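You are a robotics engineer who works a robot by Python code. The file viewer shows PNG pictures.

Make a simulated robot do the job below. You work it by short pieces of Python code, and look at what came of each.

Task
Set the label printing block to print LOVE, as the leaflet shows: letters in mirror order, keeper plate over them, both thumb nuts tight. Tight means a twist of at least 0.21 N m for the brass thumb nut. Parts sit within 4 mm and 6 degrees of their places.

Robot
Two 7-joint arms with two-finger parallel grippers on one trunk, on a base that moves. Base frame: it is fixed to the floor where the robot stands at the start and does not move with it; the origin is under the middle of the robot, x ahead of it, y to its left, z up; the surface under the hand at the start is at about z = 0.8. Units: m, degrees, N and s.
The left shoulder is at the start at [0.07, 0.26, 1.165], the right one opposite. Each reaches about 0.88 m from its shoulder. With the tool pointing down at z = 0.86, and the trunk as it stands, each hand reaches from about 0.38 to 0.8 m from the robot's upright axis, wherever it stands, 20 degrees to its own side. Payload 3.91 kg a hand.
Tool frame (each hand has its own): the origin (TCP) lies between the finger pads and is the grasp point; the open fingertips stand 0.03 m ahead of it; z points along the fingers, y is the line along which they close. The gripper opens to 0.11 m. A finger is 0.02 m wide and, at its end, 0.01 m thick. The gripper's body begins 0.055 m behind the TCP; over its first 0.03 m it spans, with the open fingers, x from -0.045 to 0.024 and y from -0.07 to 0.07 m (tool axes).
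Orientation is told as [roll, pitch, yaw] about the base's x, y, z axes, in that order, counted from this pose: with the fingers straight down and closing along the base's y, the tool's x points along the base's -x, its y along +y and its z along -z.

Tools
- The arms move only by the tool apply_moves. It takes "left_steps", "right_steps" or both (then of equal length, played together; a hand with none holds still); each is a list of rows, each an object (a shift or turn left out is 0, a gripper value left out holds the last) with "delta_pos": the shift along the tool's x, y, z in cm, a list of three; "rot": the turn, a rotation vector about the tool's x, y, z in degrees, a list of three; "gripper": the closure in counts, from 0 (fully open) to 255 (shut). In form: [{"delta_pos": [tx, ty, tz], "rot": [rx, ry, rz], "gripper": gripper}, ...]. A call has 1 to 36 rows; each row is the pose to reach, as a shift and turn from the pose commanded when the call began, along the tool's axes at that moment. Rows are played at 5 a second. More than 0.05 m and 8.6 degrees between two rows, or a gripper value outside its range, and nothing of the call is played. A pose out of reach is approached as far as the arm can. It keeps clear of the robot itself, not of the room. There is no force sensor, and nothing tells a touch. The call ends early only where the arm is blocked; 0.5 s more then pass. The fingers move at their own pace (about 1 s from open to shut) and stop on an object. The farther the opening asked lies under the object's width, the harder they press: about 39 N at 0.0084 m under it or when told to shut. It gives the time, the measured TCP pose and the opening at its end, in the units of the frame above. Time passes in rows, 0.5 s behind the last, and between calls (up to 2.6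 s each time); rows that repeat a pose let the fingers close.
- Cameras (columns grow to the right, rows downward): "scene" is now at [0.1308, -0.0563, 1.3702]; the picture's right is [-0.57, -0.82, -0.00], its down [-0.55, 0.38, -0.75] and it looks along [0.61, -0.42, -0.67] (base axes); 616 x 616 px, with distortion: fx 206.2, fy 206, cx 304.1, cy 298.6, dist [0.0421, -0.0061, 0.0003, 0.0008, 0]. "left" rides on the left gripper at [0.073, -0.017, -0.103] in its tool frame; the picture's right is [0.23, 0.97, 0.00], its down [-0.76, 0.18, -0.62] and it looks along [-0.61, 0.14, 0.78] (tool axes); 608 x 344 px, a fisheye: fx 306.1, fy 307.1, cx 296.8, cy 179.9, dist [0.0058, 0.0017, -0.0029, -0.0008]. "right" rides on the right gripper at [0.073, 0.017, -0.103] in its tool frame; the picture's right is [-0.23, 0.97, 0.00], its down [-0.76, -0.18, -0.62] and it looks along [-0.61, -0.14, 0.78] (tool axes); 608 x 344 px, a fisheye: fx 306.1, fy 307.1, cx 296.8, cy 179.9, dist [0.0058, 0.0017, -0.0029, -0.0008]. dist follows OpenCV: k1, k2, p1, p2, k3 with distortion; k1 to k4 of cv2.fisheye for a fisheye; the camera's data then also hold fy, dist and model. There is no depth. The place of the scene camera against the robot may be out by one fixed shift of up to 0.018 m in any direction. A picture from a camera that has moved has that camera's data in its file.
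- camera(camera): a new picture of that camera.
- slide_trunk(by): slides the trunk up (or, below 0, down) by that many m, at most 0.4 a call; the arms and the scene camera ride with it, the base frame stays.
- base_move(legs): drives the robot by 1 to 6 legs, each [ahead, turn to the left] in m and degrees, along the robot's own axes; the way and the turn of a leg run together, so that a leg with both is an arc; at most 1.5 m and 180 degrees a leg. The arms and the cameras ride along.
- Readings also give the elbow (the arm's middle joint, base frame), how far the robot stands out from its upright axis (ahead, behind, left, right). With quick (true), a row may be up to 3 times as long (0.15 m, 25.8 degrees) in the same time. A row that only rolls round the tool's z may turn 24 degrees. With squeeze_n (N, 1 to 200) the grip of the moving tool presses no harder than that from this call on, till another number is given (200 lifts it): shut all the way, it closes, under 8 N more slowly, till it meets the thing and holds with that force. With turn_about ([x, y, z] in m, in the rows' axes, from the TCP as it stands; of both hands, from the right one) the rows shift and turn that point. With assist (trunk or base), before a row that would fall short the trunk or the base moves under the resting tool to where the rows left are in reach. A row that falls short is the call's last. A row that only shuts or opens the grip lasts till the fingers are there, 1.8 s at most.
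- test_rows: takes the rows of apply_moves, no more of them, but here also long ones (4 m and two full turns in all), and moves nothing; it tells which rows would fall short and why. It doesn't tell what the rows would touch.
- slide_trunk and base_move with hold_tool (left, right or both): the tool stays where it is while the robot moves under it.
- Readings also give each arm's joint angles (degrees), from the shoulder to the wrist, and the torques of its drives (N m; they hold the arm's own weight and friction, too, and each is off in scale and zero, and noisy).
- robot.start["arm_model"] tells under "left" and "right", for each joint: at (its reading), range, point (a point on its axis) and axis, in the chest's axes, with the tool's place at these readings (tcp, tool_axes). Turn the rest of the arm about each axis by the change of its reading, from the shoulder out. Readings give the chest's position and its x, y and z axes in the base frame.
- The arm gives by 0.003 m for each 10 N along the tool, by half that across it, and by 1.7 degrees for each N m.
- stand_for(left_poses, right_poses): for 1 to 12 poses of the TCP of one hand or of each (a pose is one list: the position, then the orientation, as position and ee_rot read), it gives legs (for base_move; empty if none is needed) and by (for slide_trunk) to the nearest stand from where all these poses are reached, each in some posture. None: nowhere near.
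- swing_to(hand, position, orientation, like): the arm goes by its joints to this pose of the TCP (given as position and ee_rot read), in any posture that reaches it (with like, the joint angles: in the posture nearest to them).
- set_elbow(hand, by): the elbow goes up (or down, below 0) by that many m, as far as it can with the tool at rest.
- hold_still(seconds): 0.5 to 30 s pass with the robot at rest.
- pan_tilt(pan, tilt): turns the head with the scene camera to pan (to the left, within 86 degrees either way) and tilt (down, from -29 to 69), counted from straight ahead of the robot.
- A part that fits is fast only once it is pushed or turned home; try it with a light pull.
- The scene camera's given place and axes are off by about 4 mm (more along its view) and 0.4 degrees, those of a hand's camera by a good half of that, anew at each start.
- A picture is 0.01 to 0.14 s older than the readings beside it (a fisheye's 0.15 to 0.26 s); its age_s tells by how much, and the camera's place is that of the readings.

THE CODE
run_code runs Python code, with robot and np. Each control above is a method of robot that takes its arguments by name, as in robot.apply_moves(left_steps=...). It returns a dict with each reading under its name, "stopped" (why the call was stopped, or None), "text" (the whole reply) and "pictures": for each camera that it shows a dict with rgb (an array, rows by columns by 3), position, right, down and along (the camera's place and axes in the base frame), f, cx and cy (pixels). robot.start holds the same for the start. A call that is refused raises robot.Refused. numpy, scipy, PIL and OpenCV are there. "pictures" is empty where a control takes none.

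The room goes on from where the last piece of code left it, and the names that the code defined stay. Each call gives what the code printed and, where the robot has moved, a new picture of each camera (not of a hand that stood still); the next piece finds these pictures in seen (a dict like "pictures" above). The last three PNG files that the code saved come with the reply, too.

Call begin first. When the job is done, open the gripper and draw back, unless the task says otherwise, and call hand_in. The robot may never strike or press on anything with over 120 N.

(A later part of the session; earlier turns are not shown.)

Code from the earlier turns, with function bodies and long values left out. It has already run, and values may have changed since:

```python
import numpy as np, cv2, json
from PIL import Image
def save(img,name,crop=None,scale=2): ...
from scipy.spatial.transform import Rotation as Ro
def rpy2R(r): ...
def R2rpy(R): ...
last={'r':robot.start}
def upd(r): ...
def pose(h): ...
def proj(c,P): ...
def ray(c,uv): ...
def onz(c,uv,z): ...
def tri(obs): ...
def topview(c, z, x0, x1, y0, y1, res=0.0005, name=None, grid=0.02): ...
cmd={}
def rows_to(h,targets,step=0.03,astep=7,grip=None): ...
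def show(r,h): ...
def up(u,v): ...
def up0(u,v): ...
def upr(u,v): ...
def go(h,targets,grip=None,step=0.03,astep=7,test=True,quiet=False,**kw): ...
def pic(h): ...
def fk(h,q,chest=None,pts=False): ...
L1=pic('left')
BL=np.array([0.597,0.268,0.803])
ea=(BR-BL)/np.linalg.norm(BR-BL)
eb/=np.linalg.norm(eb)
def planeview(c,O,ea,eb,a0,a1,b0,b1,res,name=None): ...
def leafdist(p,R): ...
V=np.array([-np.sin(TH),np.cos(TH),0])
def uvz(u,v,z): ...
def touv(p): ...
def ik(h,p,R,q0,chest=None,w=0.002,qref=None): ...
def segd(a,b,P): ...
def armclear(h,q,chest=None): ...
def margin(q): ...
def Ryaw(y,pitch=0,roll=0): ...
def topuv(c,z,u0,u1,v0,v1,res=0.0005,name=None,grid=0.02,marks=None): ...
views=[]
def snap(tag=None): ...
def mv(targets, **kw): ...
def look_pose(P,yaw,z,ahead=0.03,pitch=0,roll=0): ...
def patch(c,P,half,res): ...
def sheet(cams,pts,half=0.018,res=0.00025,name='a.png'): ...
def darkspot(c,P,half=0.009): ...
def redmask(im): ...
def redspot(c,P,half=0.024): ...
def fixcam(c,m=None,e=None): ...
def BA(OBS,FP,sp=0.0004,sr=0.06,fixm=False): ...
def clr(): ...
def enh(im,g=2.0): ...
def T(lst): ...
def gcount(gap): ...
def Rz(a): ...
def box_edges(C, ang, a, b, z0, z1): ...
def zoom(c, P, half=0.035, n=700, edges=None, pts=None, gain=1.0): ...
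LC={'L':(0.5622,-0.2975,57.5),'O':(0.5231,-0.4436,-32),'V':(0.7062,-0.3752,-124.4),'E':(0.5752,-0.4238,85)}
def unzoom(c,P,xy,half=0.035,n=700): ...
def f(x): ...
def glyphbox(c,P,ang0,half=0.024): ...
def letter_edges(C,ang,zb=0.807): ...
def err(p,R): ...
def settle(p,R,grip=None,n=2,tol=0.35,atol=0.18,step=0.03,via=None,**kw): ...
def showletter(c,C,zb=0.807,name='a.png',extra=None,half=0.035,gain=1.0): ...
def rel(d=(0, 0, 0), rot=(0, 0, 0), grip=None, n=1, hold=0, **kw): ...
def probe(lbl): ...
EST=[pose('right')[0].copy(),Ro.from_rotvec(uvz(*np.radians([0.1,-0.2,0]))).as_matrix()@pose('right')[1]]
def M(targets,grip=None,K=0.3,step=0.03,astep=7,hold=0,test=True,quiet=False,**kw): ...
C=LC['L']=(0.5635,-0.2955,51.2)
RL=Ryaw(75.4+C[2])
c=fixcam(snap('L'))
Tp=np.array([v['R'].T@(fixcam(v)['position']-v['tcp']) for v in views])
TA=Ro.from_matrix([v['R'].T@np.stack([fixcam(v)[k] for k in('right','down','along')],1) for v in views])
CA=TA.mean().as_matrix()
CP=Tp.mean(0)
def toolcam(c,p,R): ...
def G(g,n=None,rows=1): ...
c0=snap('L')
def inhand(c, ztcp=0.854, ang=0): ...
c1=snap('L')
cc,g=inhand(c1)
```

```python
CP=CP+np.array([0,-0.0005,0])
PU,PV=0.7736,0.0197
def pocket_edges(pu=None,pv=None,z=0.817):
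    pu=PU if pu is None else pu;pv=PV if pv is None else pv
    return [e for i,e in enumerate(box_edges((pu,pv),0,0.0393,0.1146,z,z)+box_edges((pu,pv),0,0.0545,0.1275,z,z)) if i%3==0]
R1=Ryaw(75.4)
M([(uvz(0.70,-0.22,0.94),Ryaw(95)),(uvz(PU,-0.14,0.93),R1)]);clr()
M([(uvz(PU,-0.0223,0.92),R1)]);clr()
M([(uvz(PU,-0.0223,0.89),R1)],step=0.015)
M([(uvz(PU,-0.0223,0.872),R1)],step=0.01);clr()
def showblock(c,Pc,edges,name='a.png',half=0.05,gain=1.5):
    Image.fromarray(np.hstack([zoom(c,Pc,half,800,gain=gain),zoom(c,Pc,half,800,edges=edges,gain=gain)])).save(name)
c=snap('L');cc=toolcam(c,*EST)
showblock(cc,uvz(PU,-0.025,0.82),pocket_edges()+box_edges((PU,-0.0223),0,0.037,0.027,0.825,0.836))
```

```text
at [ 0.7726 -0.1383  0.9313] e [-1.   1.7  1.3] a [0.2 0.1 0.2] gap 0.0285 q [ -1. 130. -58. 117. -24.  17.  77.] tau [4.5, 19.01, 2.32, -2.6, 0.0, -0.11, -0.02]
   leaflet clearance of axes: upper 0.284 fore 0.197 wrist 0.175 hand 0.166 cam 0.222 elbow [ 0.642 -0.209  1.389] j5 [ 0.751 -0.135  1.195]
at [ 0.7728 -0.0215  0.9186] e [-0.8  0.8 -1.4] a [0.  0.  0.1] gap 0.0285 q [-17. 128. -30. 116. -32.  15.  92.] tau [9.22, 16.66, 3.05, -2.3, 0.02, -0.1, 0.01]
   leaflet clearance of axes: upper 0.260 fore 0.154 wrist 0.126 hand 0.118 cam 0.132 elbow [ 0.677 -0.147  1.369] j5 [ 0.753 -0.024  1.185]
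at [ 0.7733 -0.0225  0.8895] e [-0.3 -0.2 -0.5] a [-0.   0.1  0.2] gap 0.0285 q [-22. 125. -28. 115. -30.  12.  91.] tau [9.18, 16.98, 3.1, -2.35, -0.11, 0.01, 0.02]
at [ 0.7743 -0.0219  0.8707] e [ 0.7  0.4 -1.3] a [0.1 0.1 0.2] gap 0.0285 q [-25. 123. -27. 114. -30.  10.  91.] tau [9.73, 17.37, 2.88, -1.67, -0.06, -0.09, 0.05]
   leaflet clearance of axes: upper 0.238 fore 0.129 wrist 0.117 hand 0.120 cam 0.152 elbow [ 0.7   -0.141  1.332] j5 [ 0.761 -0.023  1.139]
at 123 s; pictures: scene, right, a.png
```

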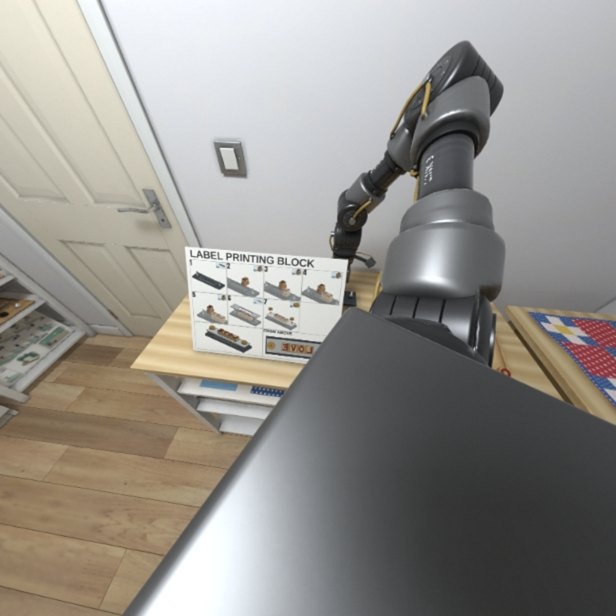

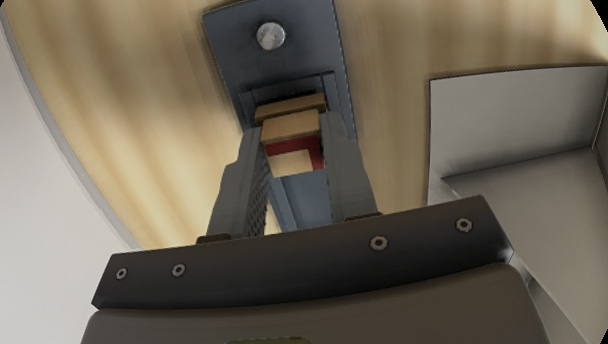

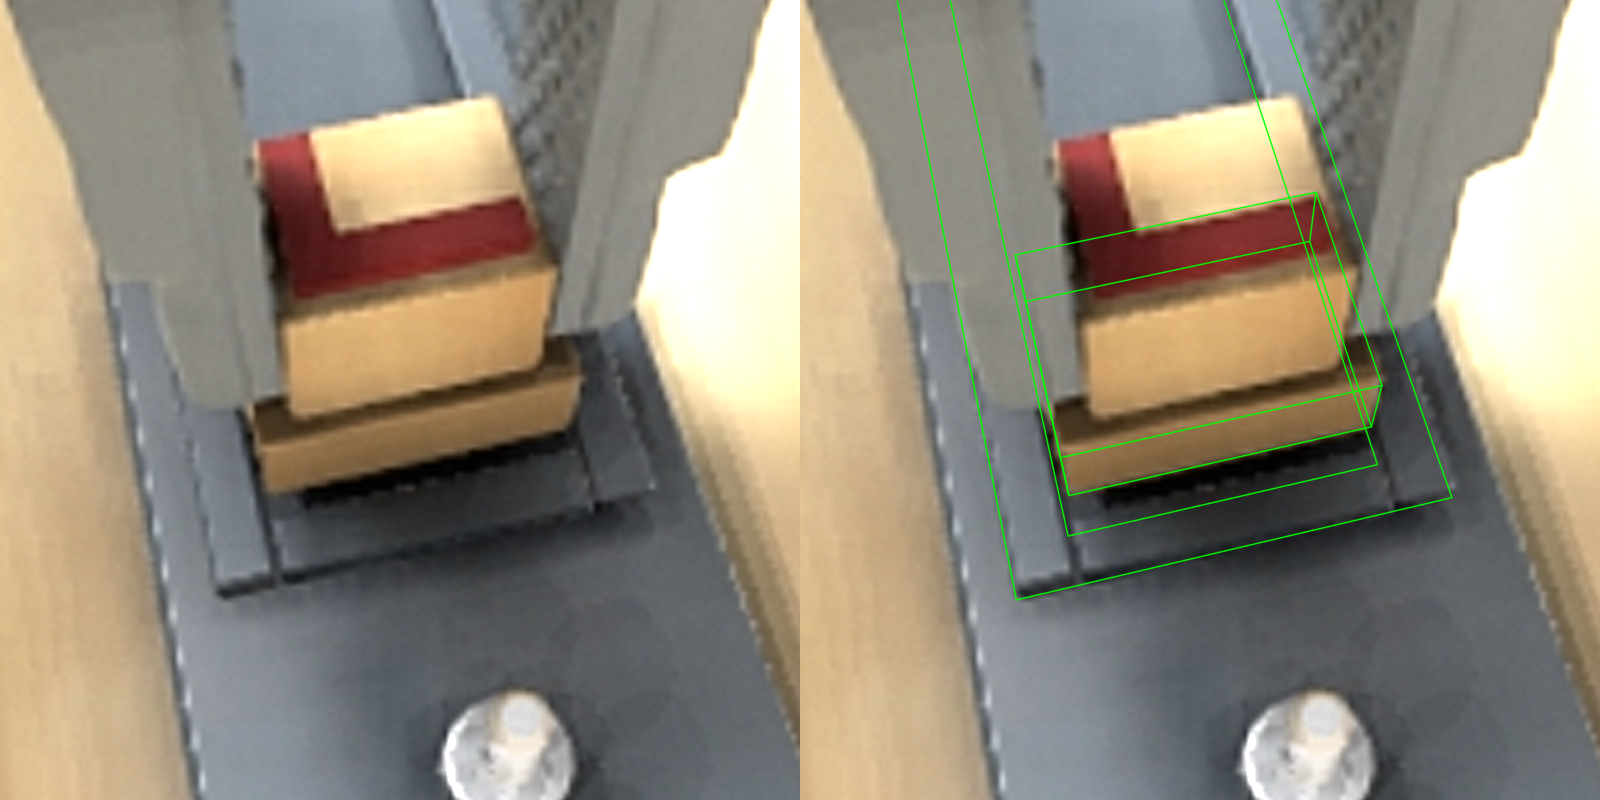

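```python
def rimview(cc,v0,v1,z=0.817,res=0.00008,gain=1.8,edges=None,u0=0.738,u1=0.81):
    im=topuv(cc,z,u0,u1,v0,v1,res,None,0)
    im=np.ascontiguousarray(np.clip(im*gain,0,255).astype(np.uint8))
    for x in np.arange(np.ceil(u0/0.005)*0.005,u1,0.005):
        r=int(round((u1-x)/res));cv2.line(im,(0,r),(8,r),(0,0,255),1);cv2.putText(im,'%.0f'%(x*1e3),(10,r+4),0,0.4,(0,0,255),1)
    for y in np.arange(np.ceil(v0/0.005)*0.005,v1,0.005):
        q=int(round((v1-y)/res));cv2.line(im,(q,0),(q,8),(0,0,255),1);cv2.putText(im,'%.0f'%(y*1e3),(q-12,20),0,0.4,(0,0,255),1)
    for p,q in edges or []:
        a,b=touv(p),touv(q)
        for t in np.linspace(0,1,int(np.linalg.norm(a-b)/0.001)+2):
            s=a+(b-a)*t;cv2.circle(im,(int(round((v1-s[1])/res)),int(round((u1-s[0])/res))),1,(0,255,0),-1)
    return im
M([(uvz(0.7741,-0.0214,0.8655),R1)],step=0.004)
c=snap('L');cc=toolcam(c,*EST);print(touv(EST[0]))
Image.fromarray(rimview(cc,-0.097,0.0,edges=pocket_edges())).save('a.png')
```

```text
at [ 0.7738 -0.0206  0.8666] e [-0.3  0.8  1.1] a [0.  0.  0.2] gap 0.0285 q [-26. 122. -26. 113. -30.   9.  91.] tau [9.99, 16.31, 2.95, -1.83, 0.02, 0.03, -0.03]
[ 0.77400504 -0.02116561  0.86583   ]
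at 124 s; pictures: scene, right, a.png
```

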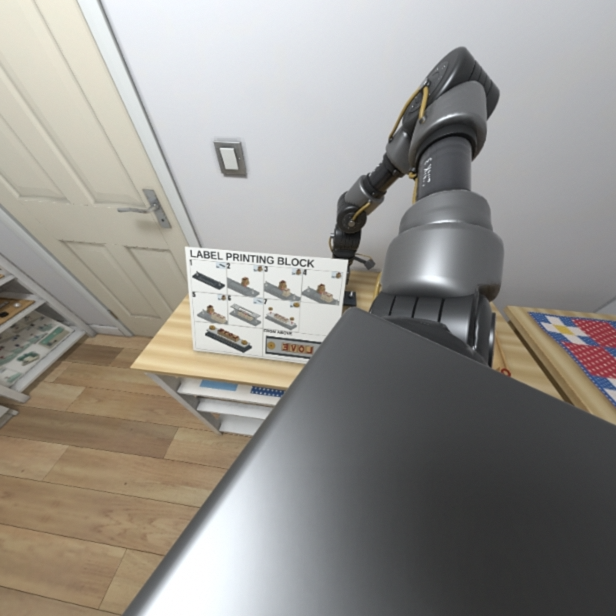

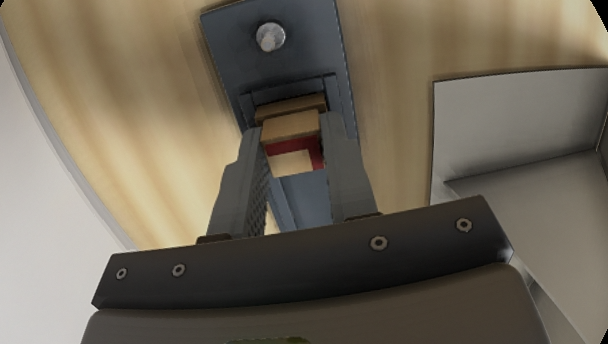

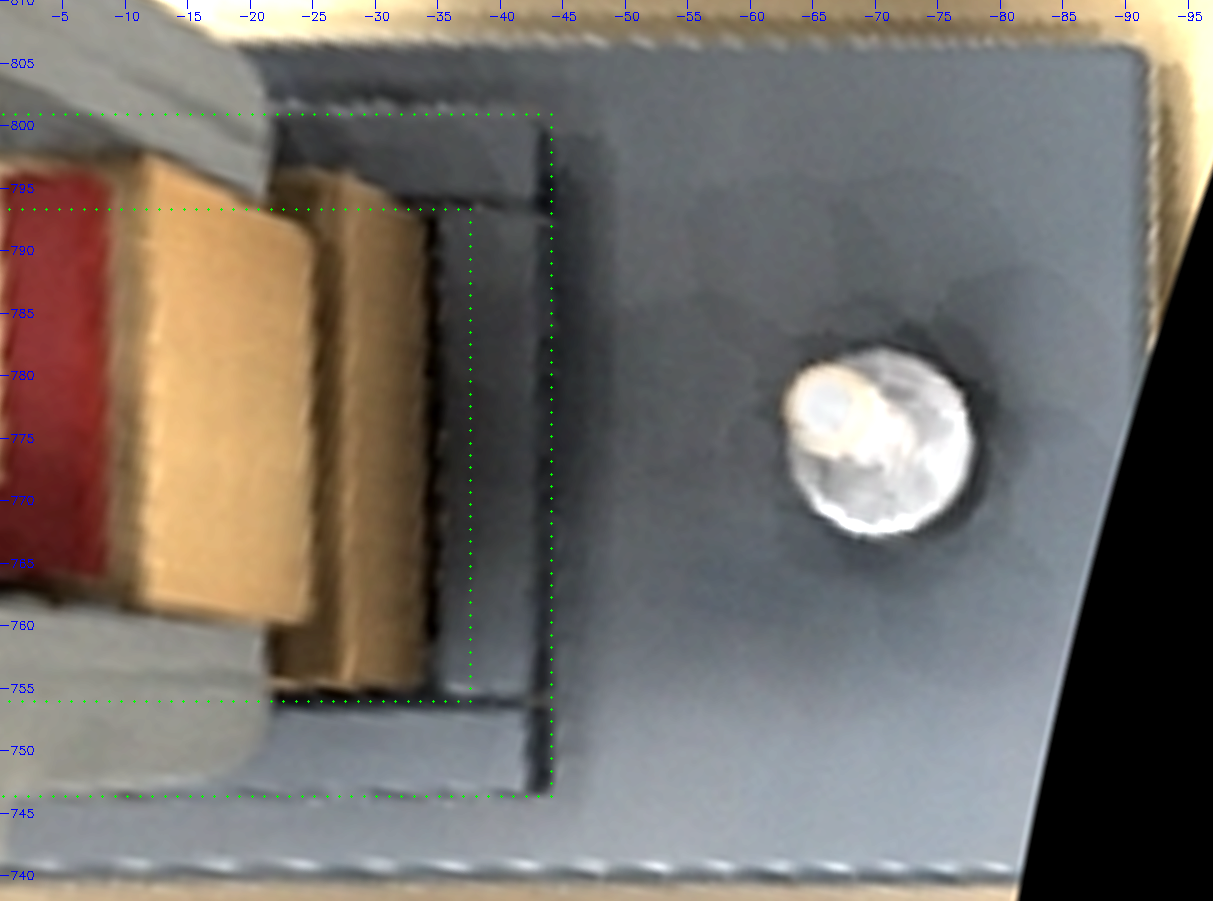

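```python
def jac(q):
    p,R,P=fk('right',q,None,True);J=np.zeros((6,7))
    for i in range(7):
        dq=np.array(q,float);dq[i]+=0.01;p2,R2=fk('right',dq)
        J[:3,i]=touv(p2-p)/np.radians(0.01);J[3:,i]=touv(Ro.from_matrix(R2@R.T).as_rotvec())/np.radians(0.01)
    return J
def taus(n=4):
    t=[]
    for i in range(n): t.append(upd(robot.hold_still(seconds=0.5))['right_joint torques'])
    return np.mean(t,0)
def fz(dt):
    # vertical push on the hand (N, up positive) from a change of the drive torques
    J=jac(last['r']['right_joint angles'])[2];w=1/np.array([.3,.3,.15,.2,.06,.05,.04])**2
    return -(J*w)@dt/((J*w)@J)
print(jac(last['r']['right_joint angles']).round(2))
t0=taus();print(t0)
for z in[0.862,0.860,0.8585,0.857]:
    M([(uvz(0.7739,-0.0208,z),R1)],K=0,step=0.002)
    t=taus(3);print('   z',z,'Fz',fz(t-t0).round(1),(t-t0).round(2))
c=snap('L');cc=toolcam(c,*EST);print('in hand',(inhand(c)[1]*[1e3,1e3,1,1e3,1e3]).round(2))
Image.fromarray(rimview(cc,-0.097,0.0,edges=pocket_edges(0.7739,0.0215))).save('a.png')
```

```text
[[ 0.14  0.21  0.02 -0.46 -0.   -0.19 -0.  ]
 [ 0.27  0.05  0.46 -0.01  0.27 -0.    0.  ]
 [ 0.25  0.3   0.13 -0.07 -0.    0.   -0.  ]
 [ 0.89 -0.42  0.86 -0.1   0.99 -0.02 -0.  ]
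 [-0.46 -0.8  -0.18  0.86  0.02  1.   -0.  ]
 [ 0.    0.43  0.48  0.49  0.16 -0.   -1.  ]]
[ 9.5725 16.9475  3.2125 -1.875  -0.0725 -0.01    0.0325]
at [ 0.7744 -0.0208  0.864 ] e [0.5 0.  2. ] a [-0.1 -0.2 -0.1] gap 0.0285 q [-26. 122. -26. 113. -30.   9.  91.] tau [8.08, 14.45, 2.85, -0.91, 0.06, 0.01, 0.06]
   z 0.862 Fz 5.7 [-1.18 -2.03 -0.52  0.81  0.15  0.06  0.02]
at [ 0.7744 -0.0208  0.8639] e [0.5 0.  3.9] a [-0.2 -0.2 -0.3] gap 0.0285 q [-26. 122. -25. 113. -30.   9.  92.] tau [7.57, 13.89, 2.71, -1.36, 0.15, -0.07, 0.02]
   z 0.86 Fz 6.3 [-1.58 -2.44 -0.45  0.57  0.25 -0.09  0.01]
at [ 0.7744 -0.0205  0.8635] e [0.5 0.3 5. ] a [-0.2 -0.3 -0.3] gap 0.0283 q [-26. 122. -25. 113. -30.   9.  91.] tau [7.27, 12.73, 2.63, -0.92, 0.38, 0.02, 0.0]
   z 0.8585 Fz 9.5 [-2.26 -3.55 -0.8   0.91  0.31 -0.04  0.02]
at [ 0.7737 -0.0203  0.862 ] e [-0.2  0.5  5. ] a [-0.2 -0.3 -0.3] gap 0.0283 q [-27. 122. -25. 113. -30.   8.  91.] tau [6.77, 12.8, 2.42, -1.04, 0.28, -0.02, -0.01]
   z 0.857 Fz 10.5 [-2.51 -3.76 -0.98  0.91  0.27 -0.01 -0.01]
in hand [ 0.45  1.5  -0.   24.3  19.  ]
at 135 s; pictures: scene, right, a.png
```

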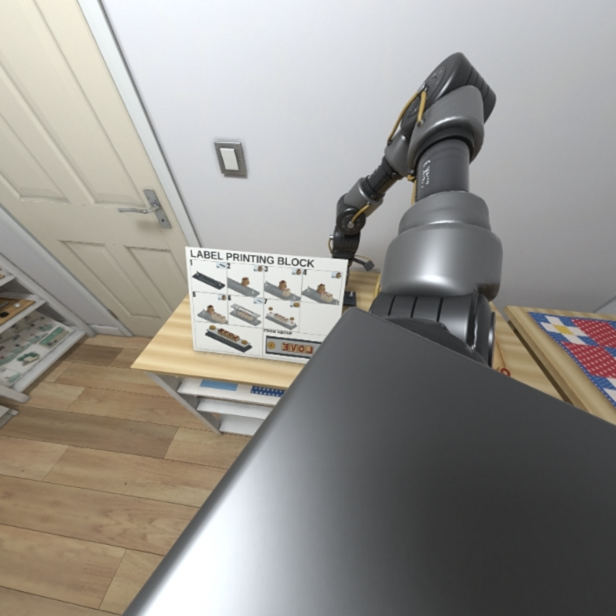

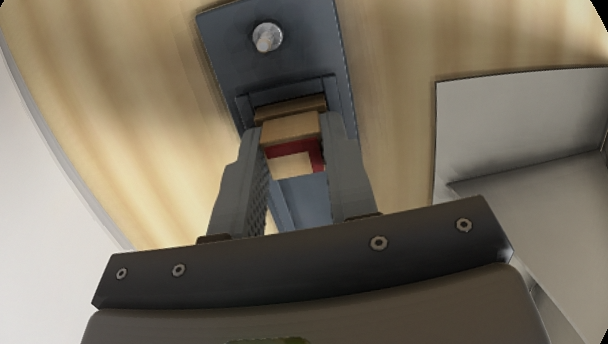

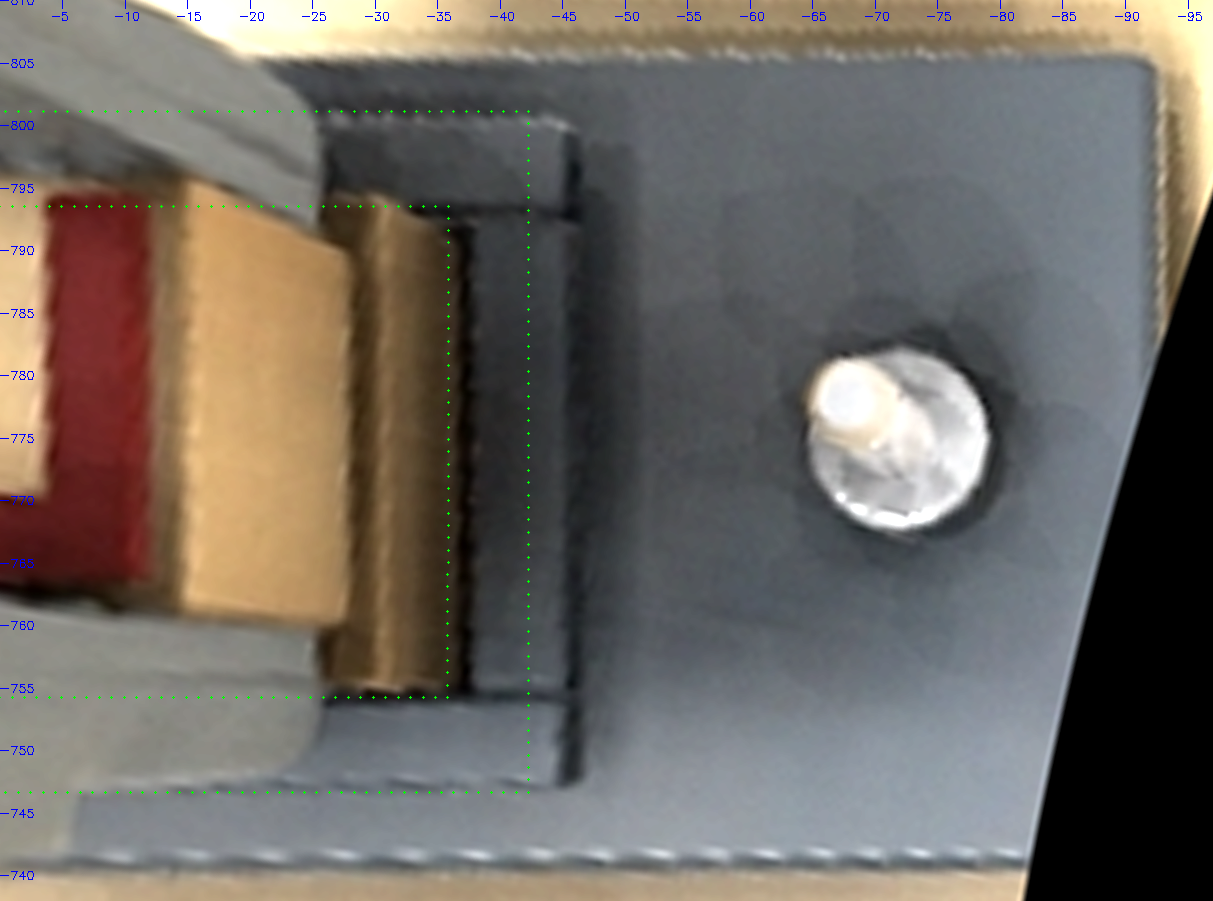

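```python
cA=views[-1]
M([(uvz(0.7739,-0.0208,0.8612),R1)],K=0,step=0.002)
t=taus(3);print('Fz',fz(t-t0).round(1),(t-t0).round(2))
c=snap('L');print('in hand',(inhand(c)[1]*[1e3,1e3,1,1e3,1e3]).round(2))
def rawzoom(c,box,s=10,gain=2.0,gamma=0.8):
    im=Image.fromarray(c['rgb']).crop(box);im=im.resize((im.width*s,im.height*s),Image.BICUBIC)
    return np.clip((np.array(im)/255.)**gamma*gain*255,0,255).astype(np.uint8)
Image.fromarray(np.vstack([rawzoom(v,(225,60,355,135),11,1.6) for v in(cA,c)])).save('a.png')
```

```text
at [ 0.7734 -0.0205  0.8617] e [-0.5  0.3  0.5] a [-0.1 -0.2 -0.3] gap 0.0283 q [-26. 122. -25. 113. -30.   8.  91.] tau [8.73, 15.67, 2.14, -1.16, -0.29, 0.18, 0.03]
Fz 5.5 [-1.16 -1.43 -0.81  0.74 -0.23  0.13  0.  ]
in hand [ 0.44  1.44 -0.4  24.4  18.98]
at 138 s; pictures: scene, a.png
```

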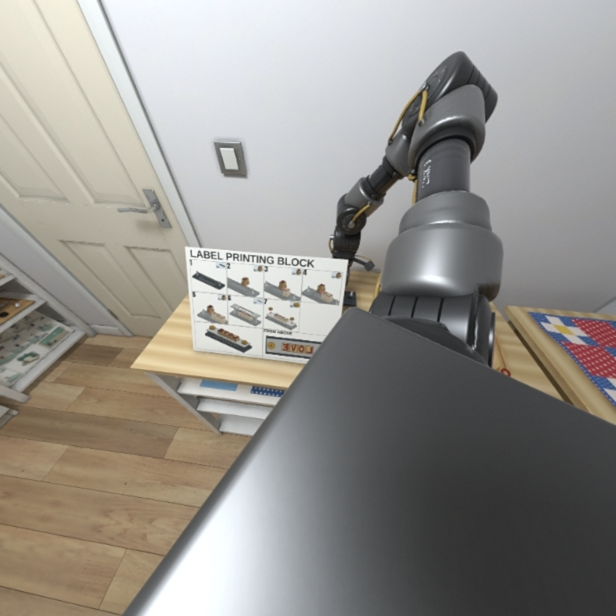

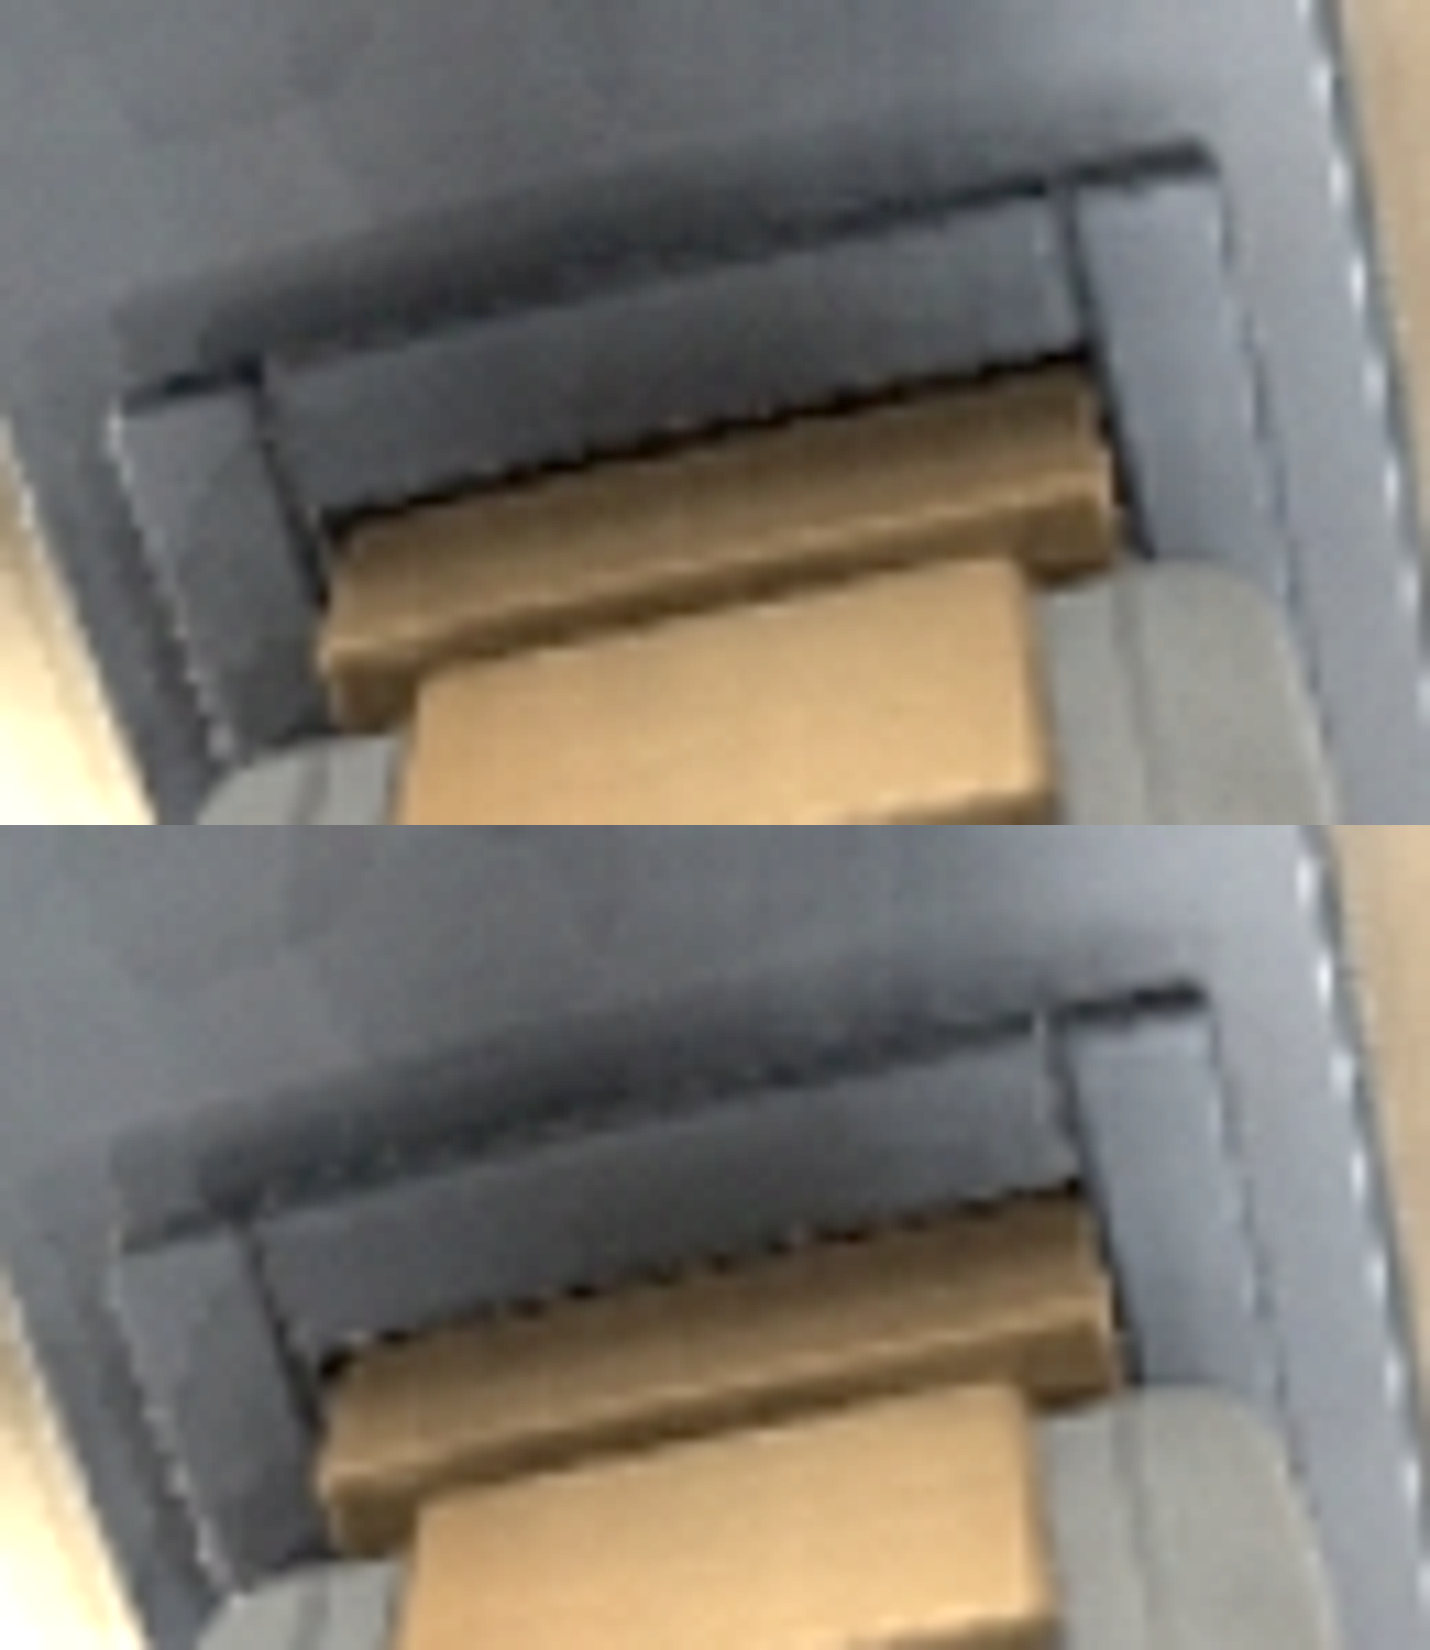

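```python
LC['V']=(0.7068,-0.3740,-122.3);LC['E']=(0.5747,-0.4234,83.0)
rows=[]
for grp in[[(9,'V'),(10,'V'),(11,'V')],[(11,'E'),(9,'E'),(19,'E')]]:
    r1=[];r2=[]
    for i,k in grp:
        cc=fixcam(views[i]);Cc=LC[k];P=uvz(Cc[0],Cc[1],0.822)
        r1.append(zoom(cc,P,0.035,450));r2.append(zoom(cc,P,0.035,450,edges=letter_edges(Cc,Cc[2])))
    rows+=[np.hstack(r1),np.hstack(r2)]
Image.fromarray(np.vstack(rows)).save('a.png')
planeview(L1,BL,ea,eb,0.12,0.32,0.17,0.26,0.00014,'b.png');
```

```text
at 138 s; pictures: a.png, b.png
```

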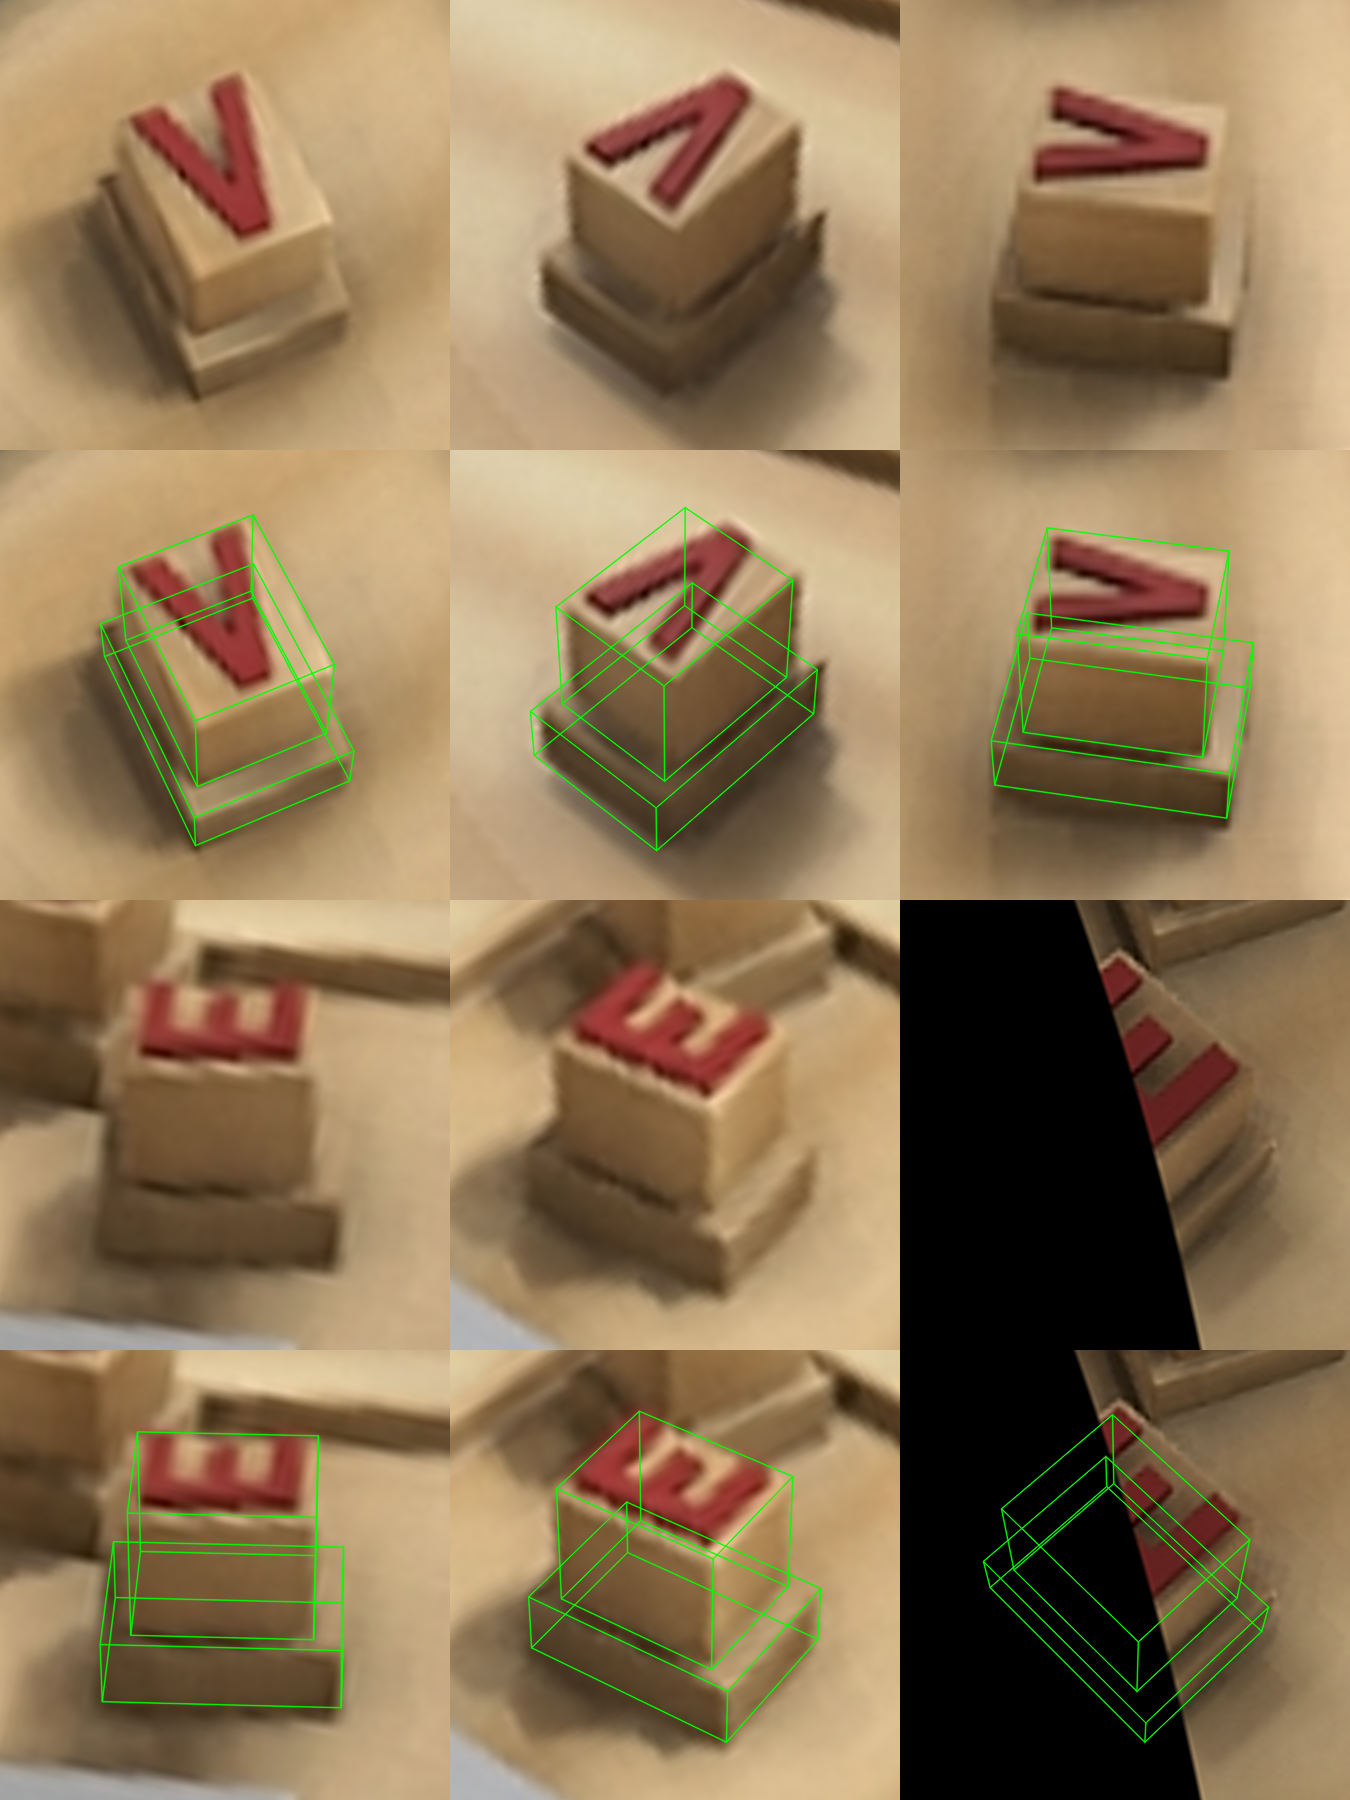

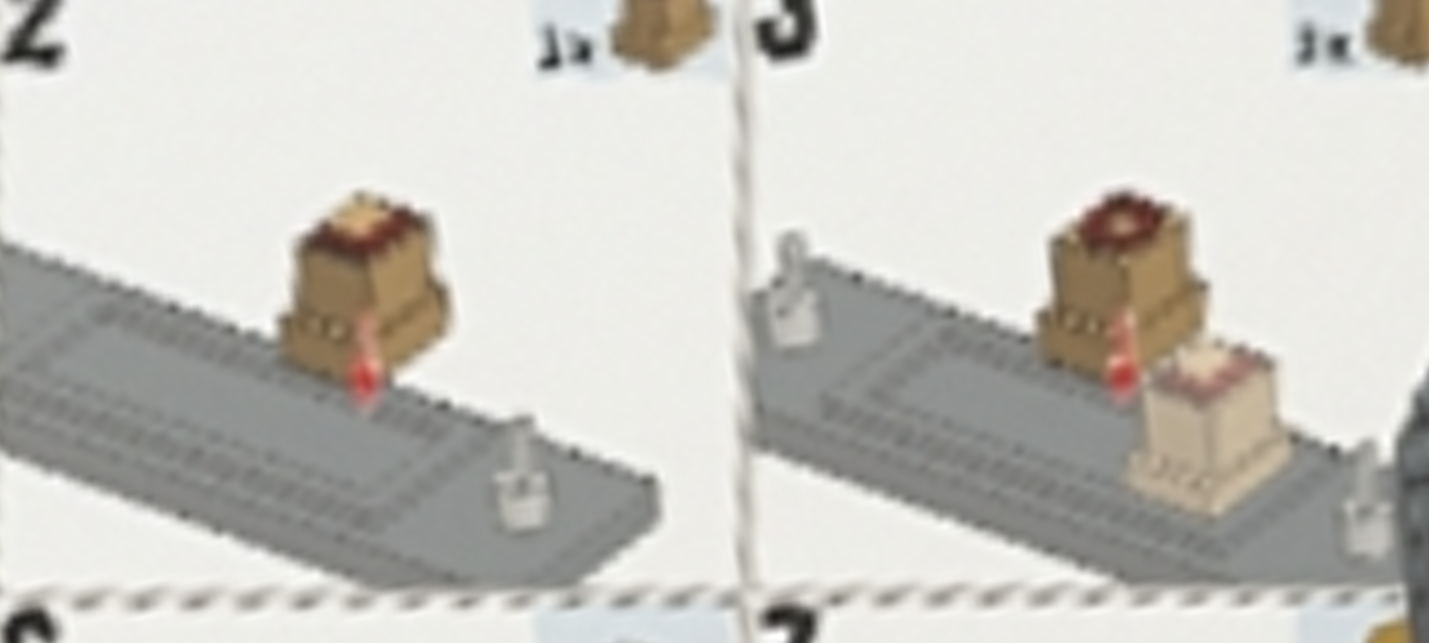

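```python
G(gcount(0.042),None,3)
c=snap('L');print('after release',(inhand(c)[1]*[1e3,1e3,1,1e3,1e3]).round(2))
M([(uvz(0.7739,-0.0208,0.905),R1)],step=0.012)
M([(uvz(0.7739,-0.06,0.905),R1)],grip=gcount(0.08))
n1=len(views);snap('Lp')
M([(uvz(0.778,-0.02,0.905),Ryaw(165.4))]);snap('Lp')
M([(uvz(0.778,0.0,0.905),Ryaw(255.4))]);snap('Lp')
o=[]
for v in views[n1:]:
    cc=fixcam(v);P,sz=redspot(cc,uvz(0.772,-0.025,0.85));o.append((cc,proj(cc,P)[0]))
P,e=tri(o);print('glyph centroid',touv(P).round(4),e)
for v in views[n1:]: print(glyphbox(fixcam(v),P,0).round(4))
Image.fromarray(np.hstack([zoom(fixcam(v),uvz(0.774,-0.025,0.825),0.04,560,gain=1.4) for v in views[n1:]])).save('a.png')
```

```text
gap 0.0421 None [ 0.7737 -0.022   0.8606] [9.06, 17.13, 3.19, -1.69, -0.08, -0.04, 0.02]
after release [ 0.34  3.24 -0.8  24.72 19.2 ]
at [ 0.7748 -0.0205  0.9042] e [ 0.9  0.3 -0.8] a [-0.1 -0.2 -0.3] gap 0.0421 q [-19. 127. -29. 115. -31.  13.  92.] tau [8.65, 16.9, 3.45, -2.56, -0.11, -0.04, 0.02]
at [ 0.775  -0.0613  0.9062] e [ 1.1 -1.3  1.2] a [ 0.1 -0.3 -0.3] gap 0.0803 q [-12. 126. -39. 116. -29.  13.  87.] tau [7.71, 18.89, 2.92, -1.86, -0.1, 0.04, -0.01]
at [ 0.7774 -0.019   0.9053] e [-0.6  1.   0.3] a [0.1 0.2 0.1] gap 0.0803 q [-26. 133. -33. 115. -19.  15.   4.] tau [10.56, 16.0, 1.95, -3.0, -0.13, -0.02, 0.06]
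at [ 0.7769 -0.0008  0.9038] e [-1.1 -0.8 -1.2] a [-0.1  0.1  0.2] gap 0.0803 q [-28. 134. -30. 114. -20.  15. -83.] tau [11.23, 14.58, 1.61, -2.3, 0.05, -0.16, 0.09]
glyph centroid [ 0.7703 -0.0239  0.8521] [array([ 0.3, -0.8]), array([-1.3,  0.3]), array([0.6, 0.7])]
[ 0.7738 -0.0201 -1.2     0.0238  0.0177]
[ 0.7737 -0.0217 -1.      0.024   0.0168]
[ 0.7732 -0.0203 -1.2     0.0241  0.0176]
at 149 s; pictures: scene, right, a.png
```

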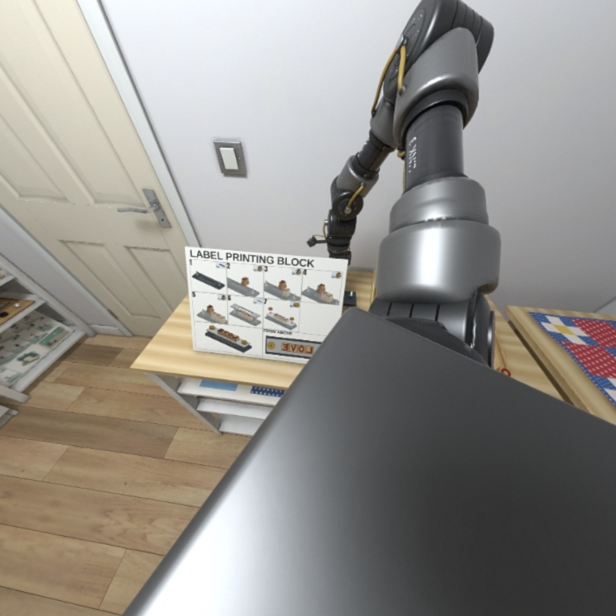

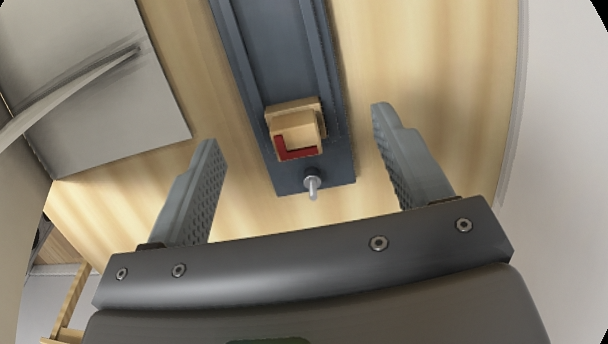

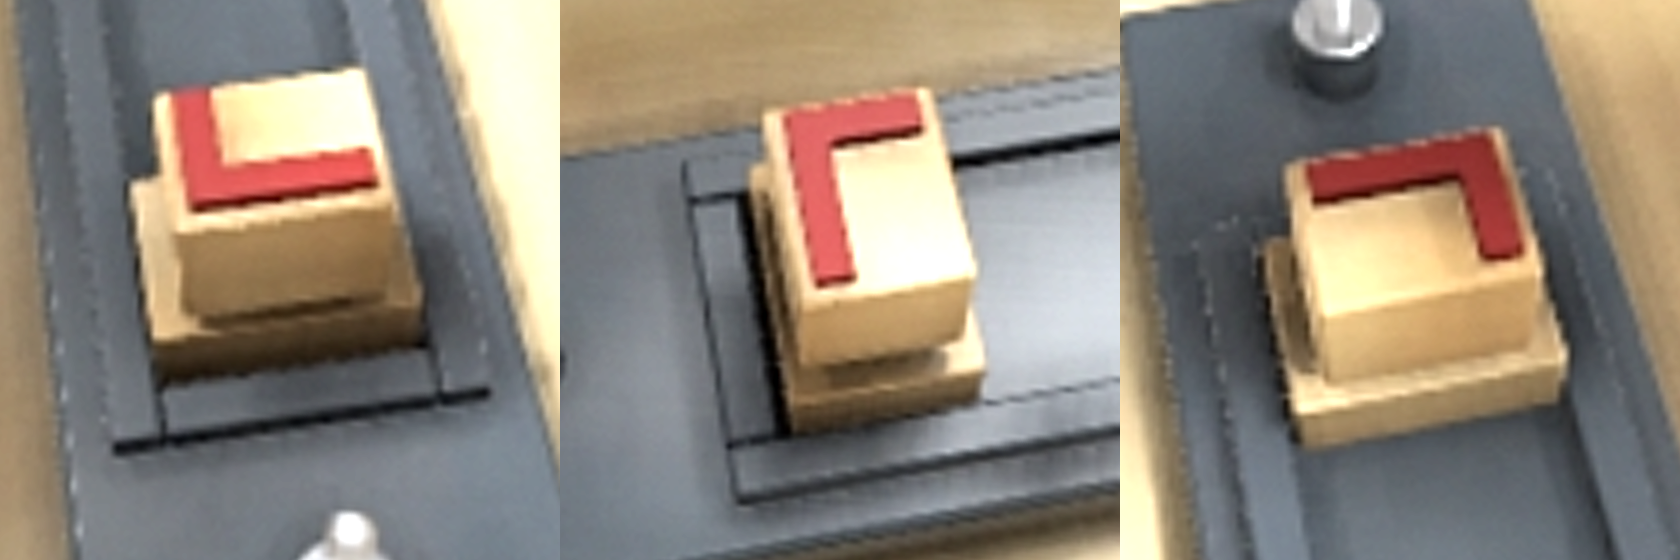

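```python
cs=[fixcam(v) for v in views[n1:]];Pz=uvz(0.774,-0.025,0.825)
def TZ(lst):
    o=[(cs[i],unzoom(cs[i],Pz,(x-560*i,y),0.04,560)[0]) for i,x,y in lst];P,e=tri(o);return (touv(P)*1e3).round(1),np.abs(e).max()
print('rim outer -u,-v',TZ([(0,113,441),(1,684,160),(2,1530,165)]))
print('rim outer +u,-v',TZ([(0,490,386),(1,737,497),(2,1193,240)]))
print('foot top +u,-v',TZ([(0,424,307),(1,792,397),(2,1264,240)]))
print('foot top +u,+v',TZ([(1,986,369),(2,1296,403)]))
print('foot top -u,+v',TZ([(0,130,184),(2,1568,357)]))
print('head top +u,+v',TZ([(0,362,68),(1,978,277),(2,1320,318)]))
print('head top -u,+v',TZ([(0,153,95),(1,933,86),(2,1541,280)]))
for i,cc in enumerate(cs):
    print(i,touv(cc['position']).round(4))
# foot's lower edge on the +v side, seen in the third view, taken to lie under the top corners
ft=[uvz(0.7922,-0.0070,0),uvz(0.7550,-0.0070,0)]
for xy_t,xy_b in[((1296,403),(1302,447)),((1568,357),(1560,400))]:
    a=ray(cs[2],unzoom(cs[2],Pz,(xy_t[0]-1120,xy_t[1]),0.04,560))[0];b=ray(cs[2],unzoom(cs[2],Pz,(xy_b[0]-1120,xy_b[1]),0.04,560))[0]
    pa=cs[2]['position'];za=[pa[2]+w[2]*(-0.007-pa@V)/(w@V) for w in(a,b)];print('foot top/bottom z',np.round(za,4))
```

```text
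rim outer -u,-v (array([748.2, -43.9, 819.5]), np.float64(1.4))
rim outer +u,-v (array([801.4, -43.5, 817.4]), np.float64(1.9))
foot top +u,-v (array([792. , -34.5, 828. ]), np.float64(1.1))
foot top +u,+v (array([792. ,  -8. , 827.5]), np.float64(0.0))
foot top -u,+v (array([754.7,  -6.7, 827.7]), np.float64(0.4))
head top +u,+v (array([787.7,  -9.1, 849.4]), np.float64(1.7))
head top -u,+v (array([759.5,  -8.7, 849. ]), np.float64(1.6))
0 [ 0.7545 -0.1398  1.0133]
1 [ 0.8551 -0.0402  1.0107]
2 [0.7966 0.0781 1.012 ]
foot top/bottom z [0.8295 0.8147]
foot top/bottom z [0.827  0.8129]
at 149 s; pictures: none, as the robot has not moved
```

```python
def letter_edges(C,ang,zb=0.806): return box_edges(C,ang,0.0285,0.0215,zb+0.0125,zb+0.035)+box_edges(C,ang,0.0373,0.027,zb,zb+0.0125)
M([(uvz(0.778,-0.03,0.93),Ryaw(255.4)),(uvz(0.778,-0.2,0.94),Ryaw(255.4))])
M([(uvz(0.66,-0.38,0.94),Ryaw(90))],grip=gcount(0.05))
C=LC['O']=(0.5232,-0.4435,-32)
M([(uvz(C[0],C[1],0.91),Ryaw(75.4+C[2]))])
M([(uvz(C[0],C[1],0.882),Ryaw(75.4+C[2]))],step=0.015)
c=snap('O');cc=toolcam(c,*EST);print(glyphbox(cc,uvz(C[0],C[1],0.8425),C[2]).round(4),redspot(cc,uvz(C[0],C[1],0.8425)))
showletter(cc,C,0.806)
```

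```text
at [ 0.7789 -0.2024  0.9409] e [ 0.9 -2.4  0.9] a [-0.   0.1  0.1] gap 0.0803 q [  -3.  134.  -71.  113.  -12.   21. -109.] tau [2.25, 20.27, 1.04, -3.19, -0.17, -0.06, 0.09]
at [ 0.6585 -0.3802  0.9393] e [-1.5 -0.2 -0.7] a [-0.19 -0.05 -0.2 ] gap 0.0504 q [  30.  142. -109.  116.  -19.   18.   27.] tau [-7.38, 16.03, 1.63, -2.58, -0.09, -0.13, -0.01]
at [ 0.5209 -0.4416  0.9077] e [-2.3  1.9 -2.3] a [-0.14 -0.03  0.  ] gap 0.0504 q [  33.  144. -141.  121.    2.   11.   56.] tau [-12.18, 12.55, -0.39, -2.07, -0.19, -0.14, 0.06]
at [ 0.5219 -0.4428  0.8822] e [-1.3  0.7  0.2] a [ 0.  0. -0.] gap 0.0504 q [  38.  141. -143.  120.    2.    8.   56.] tau [-12.44, 12.88, -0.57, -1.49, -0.07, -0.11, 0.06]
[  0.5236  -0.4433 -41.2      0.0234   0.0192] (array([ 0.39497659, -0.56100928,  0.8425    ]), np.float64(265.6875))
at 160 s; pictures: scene, right, a.png
```

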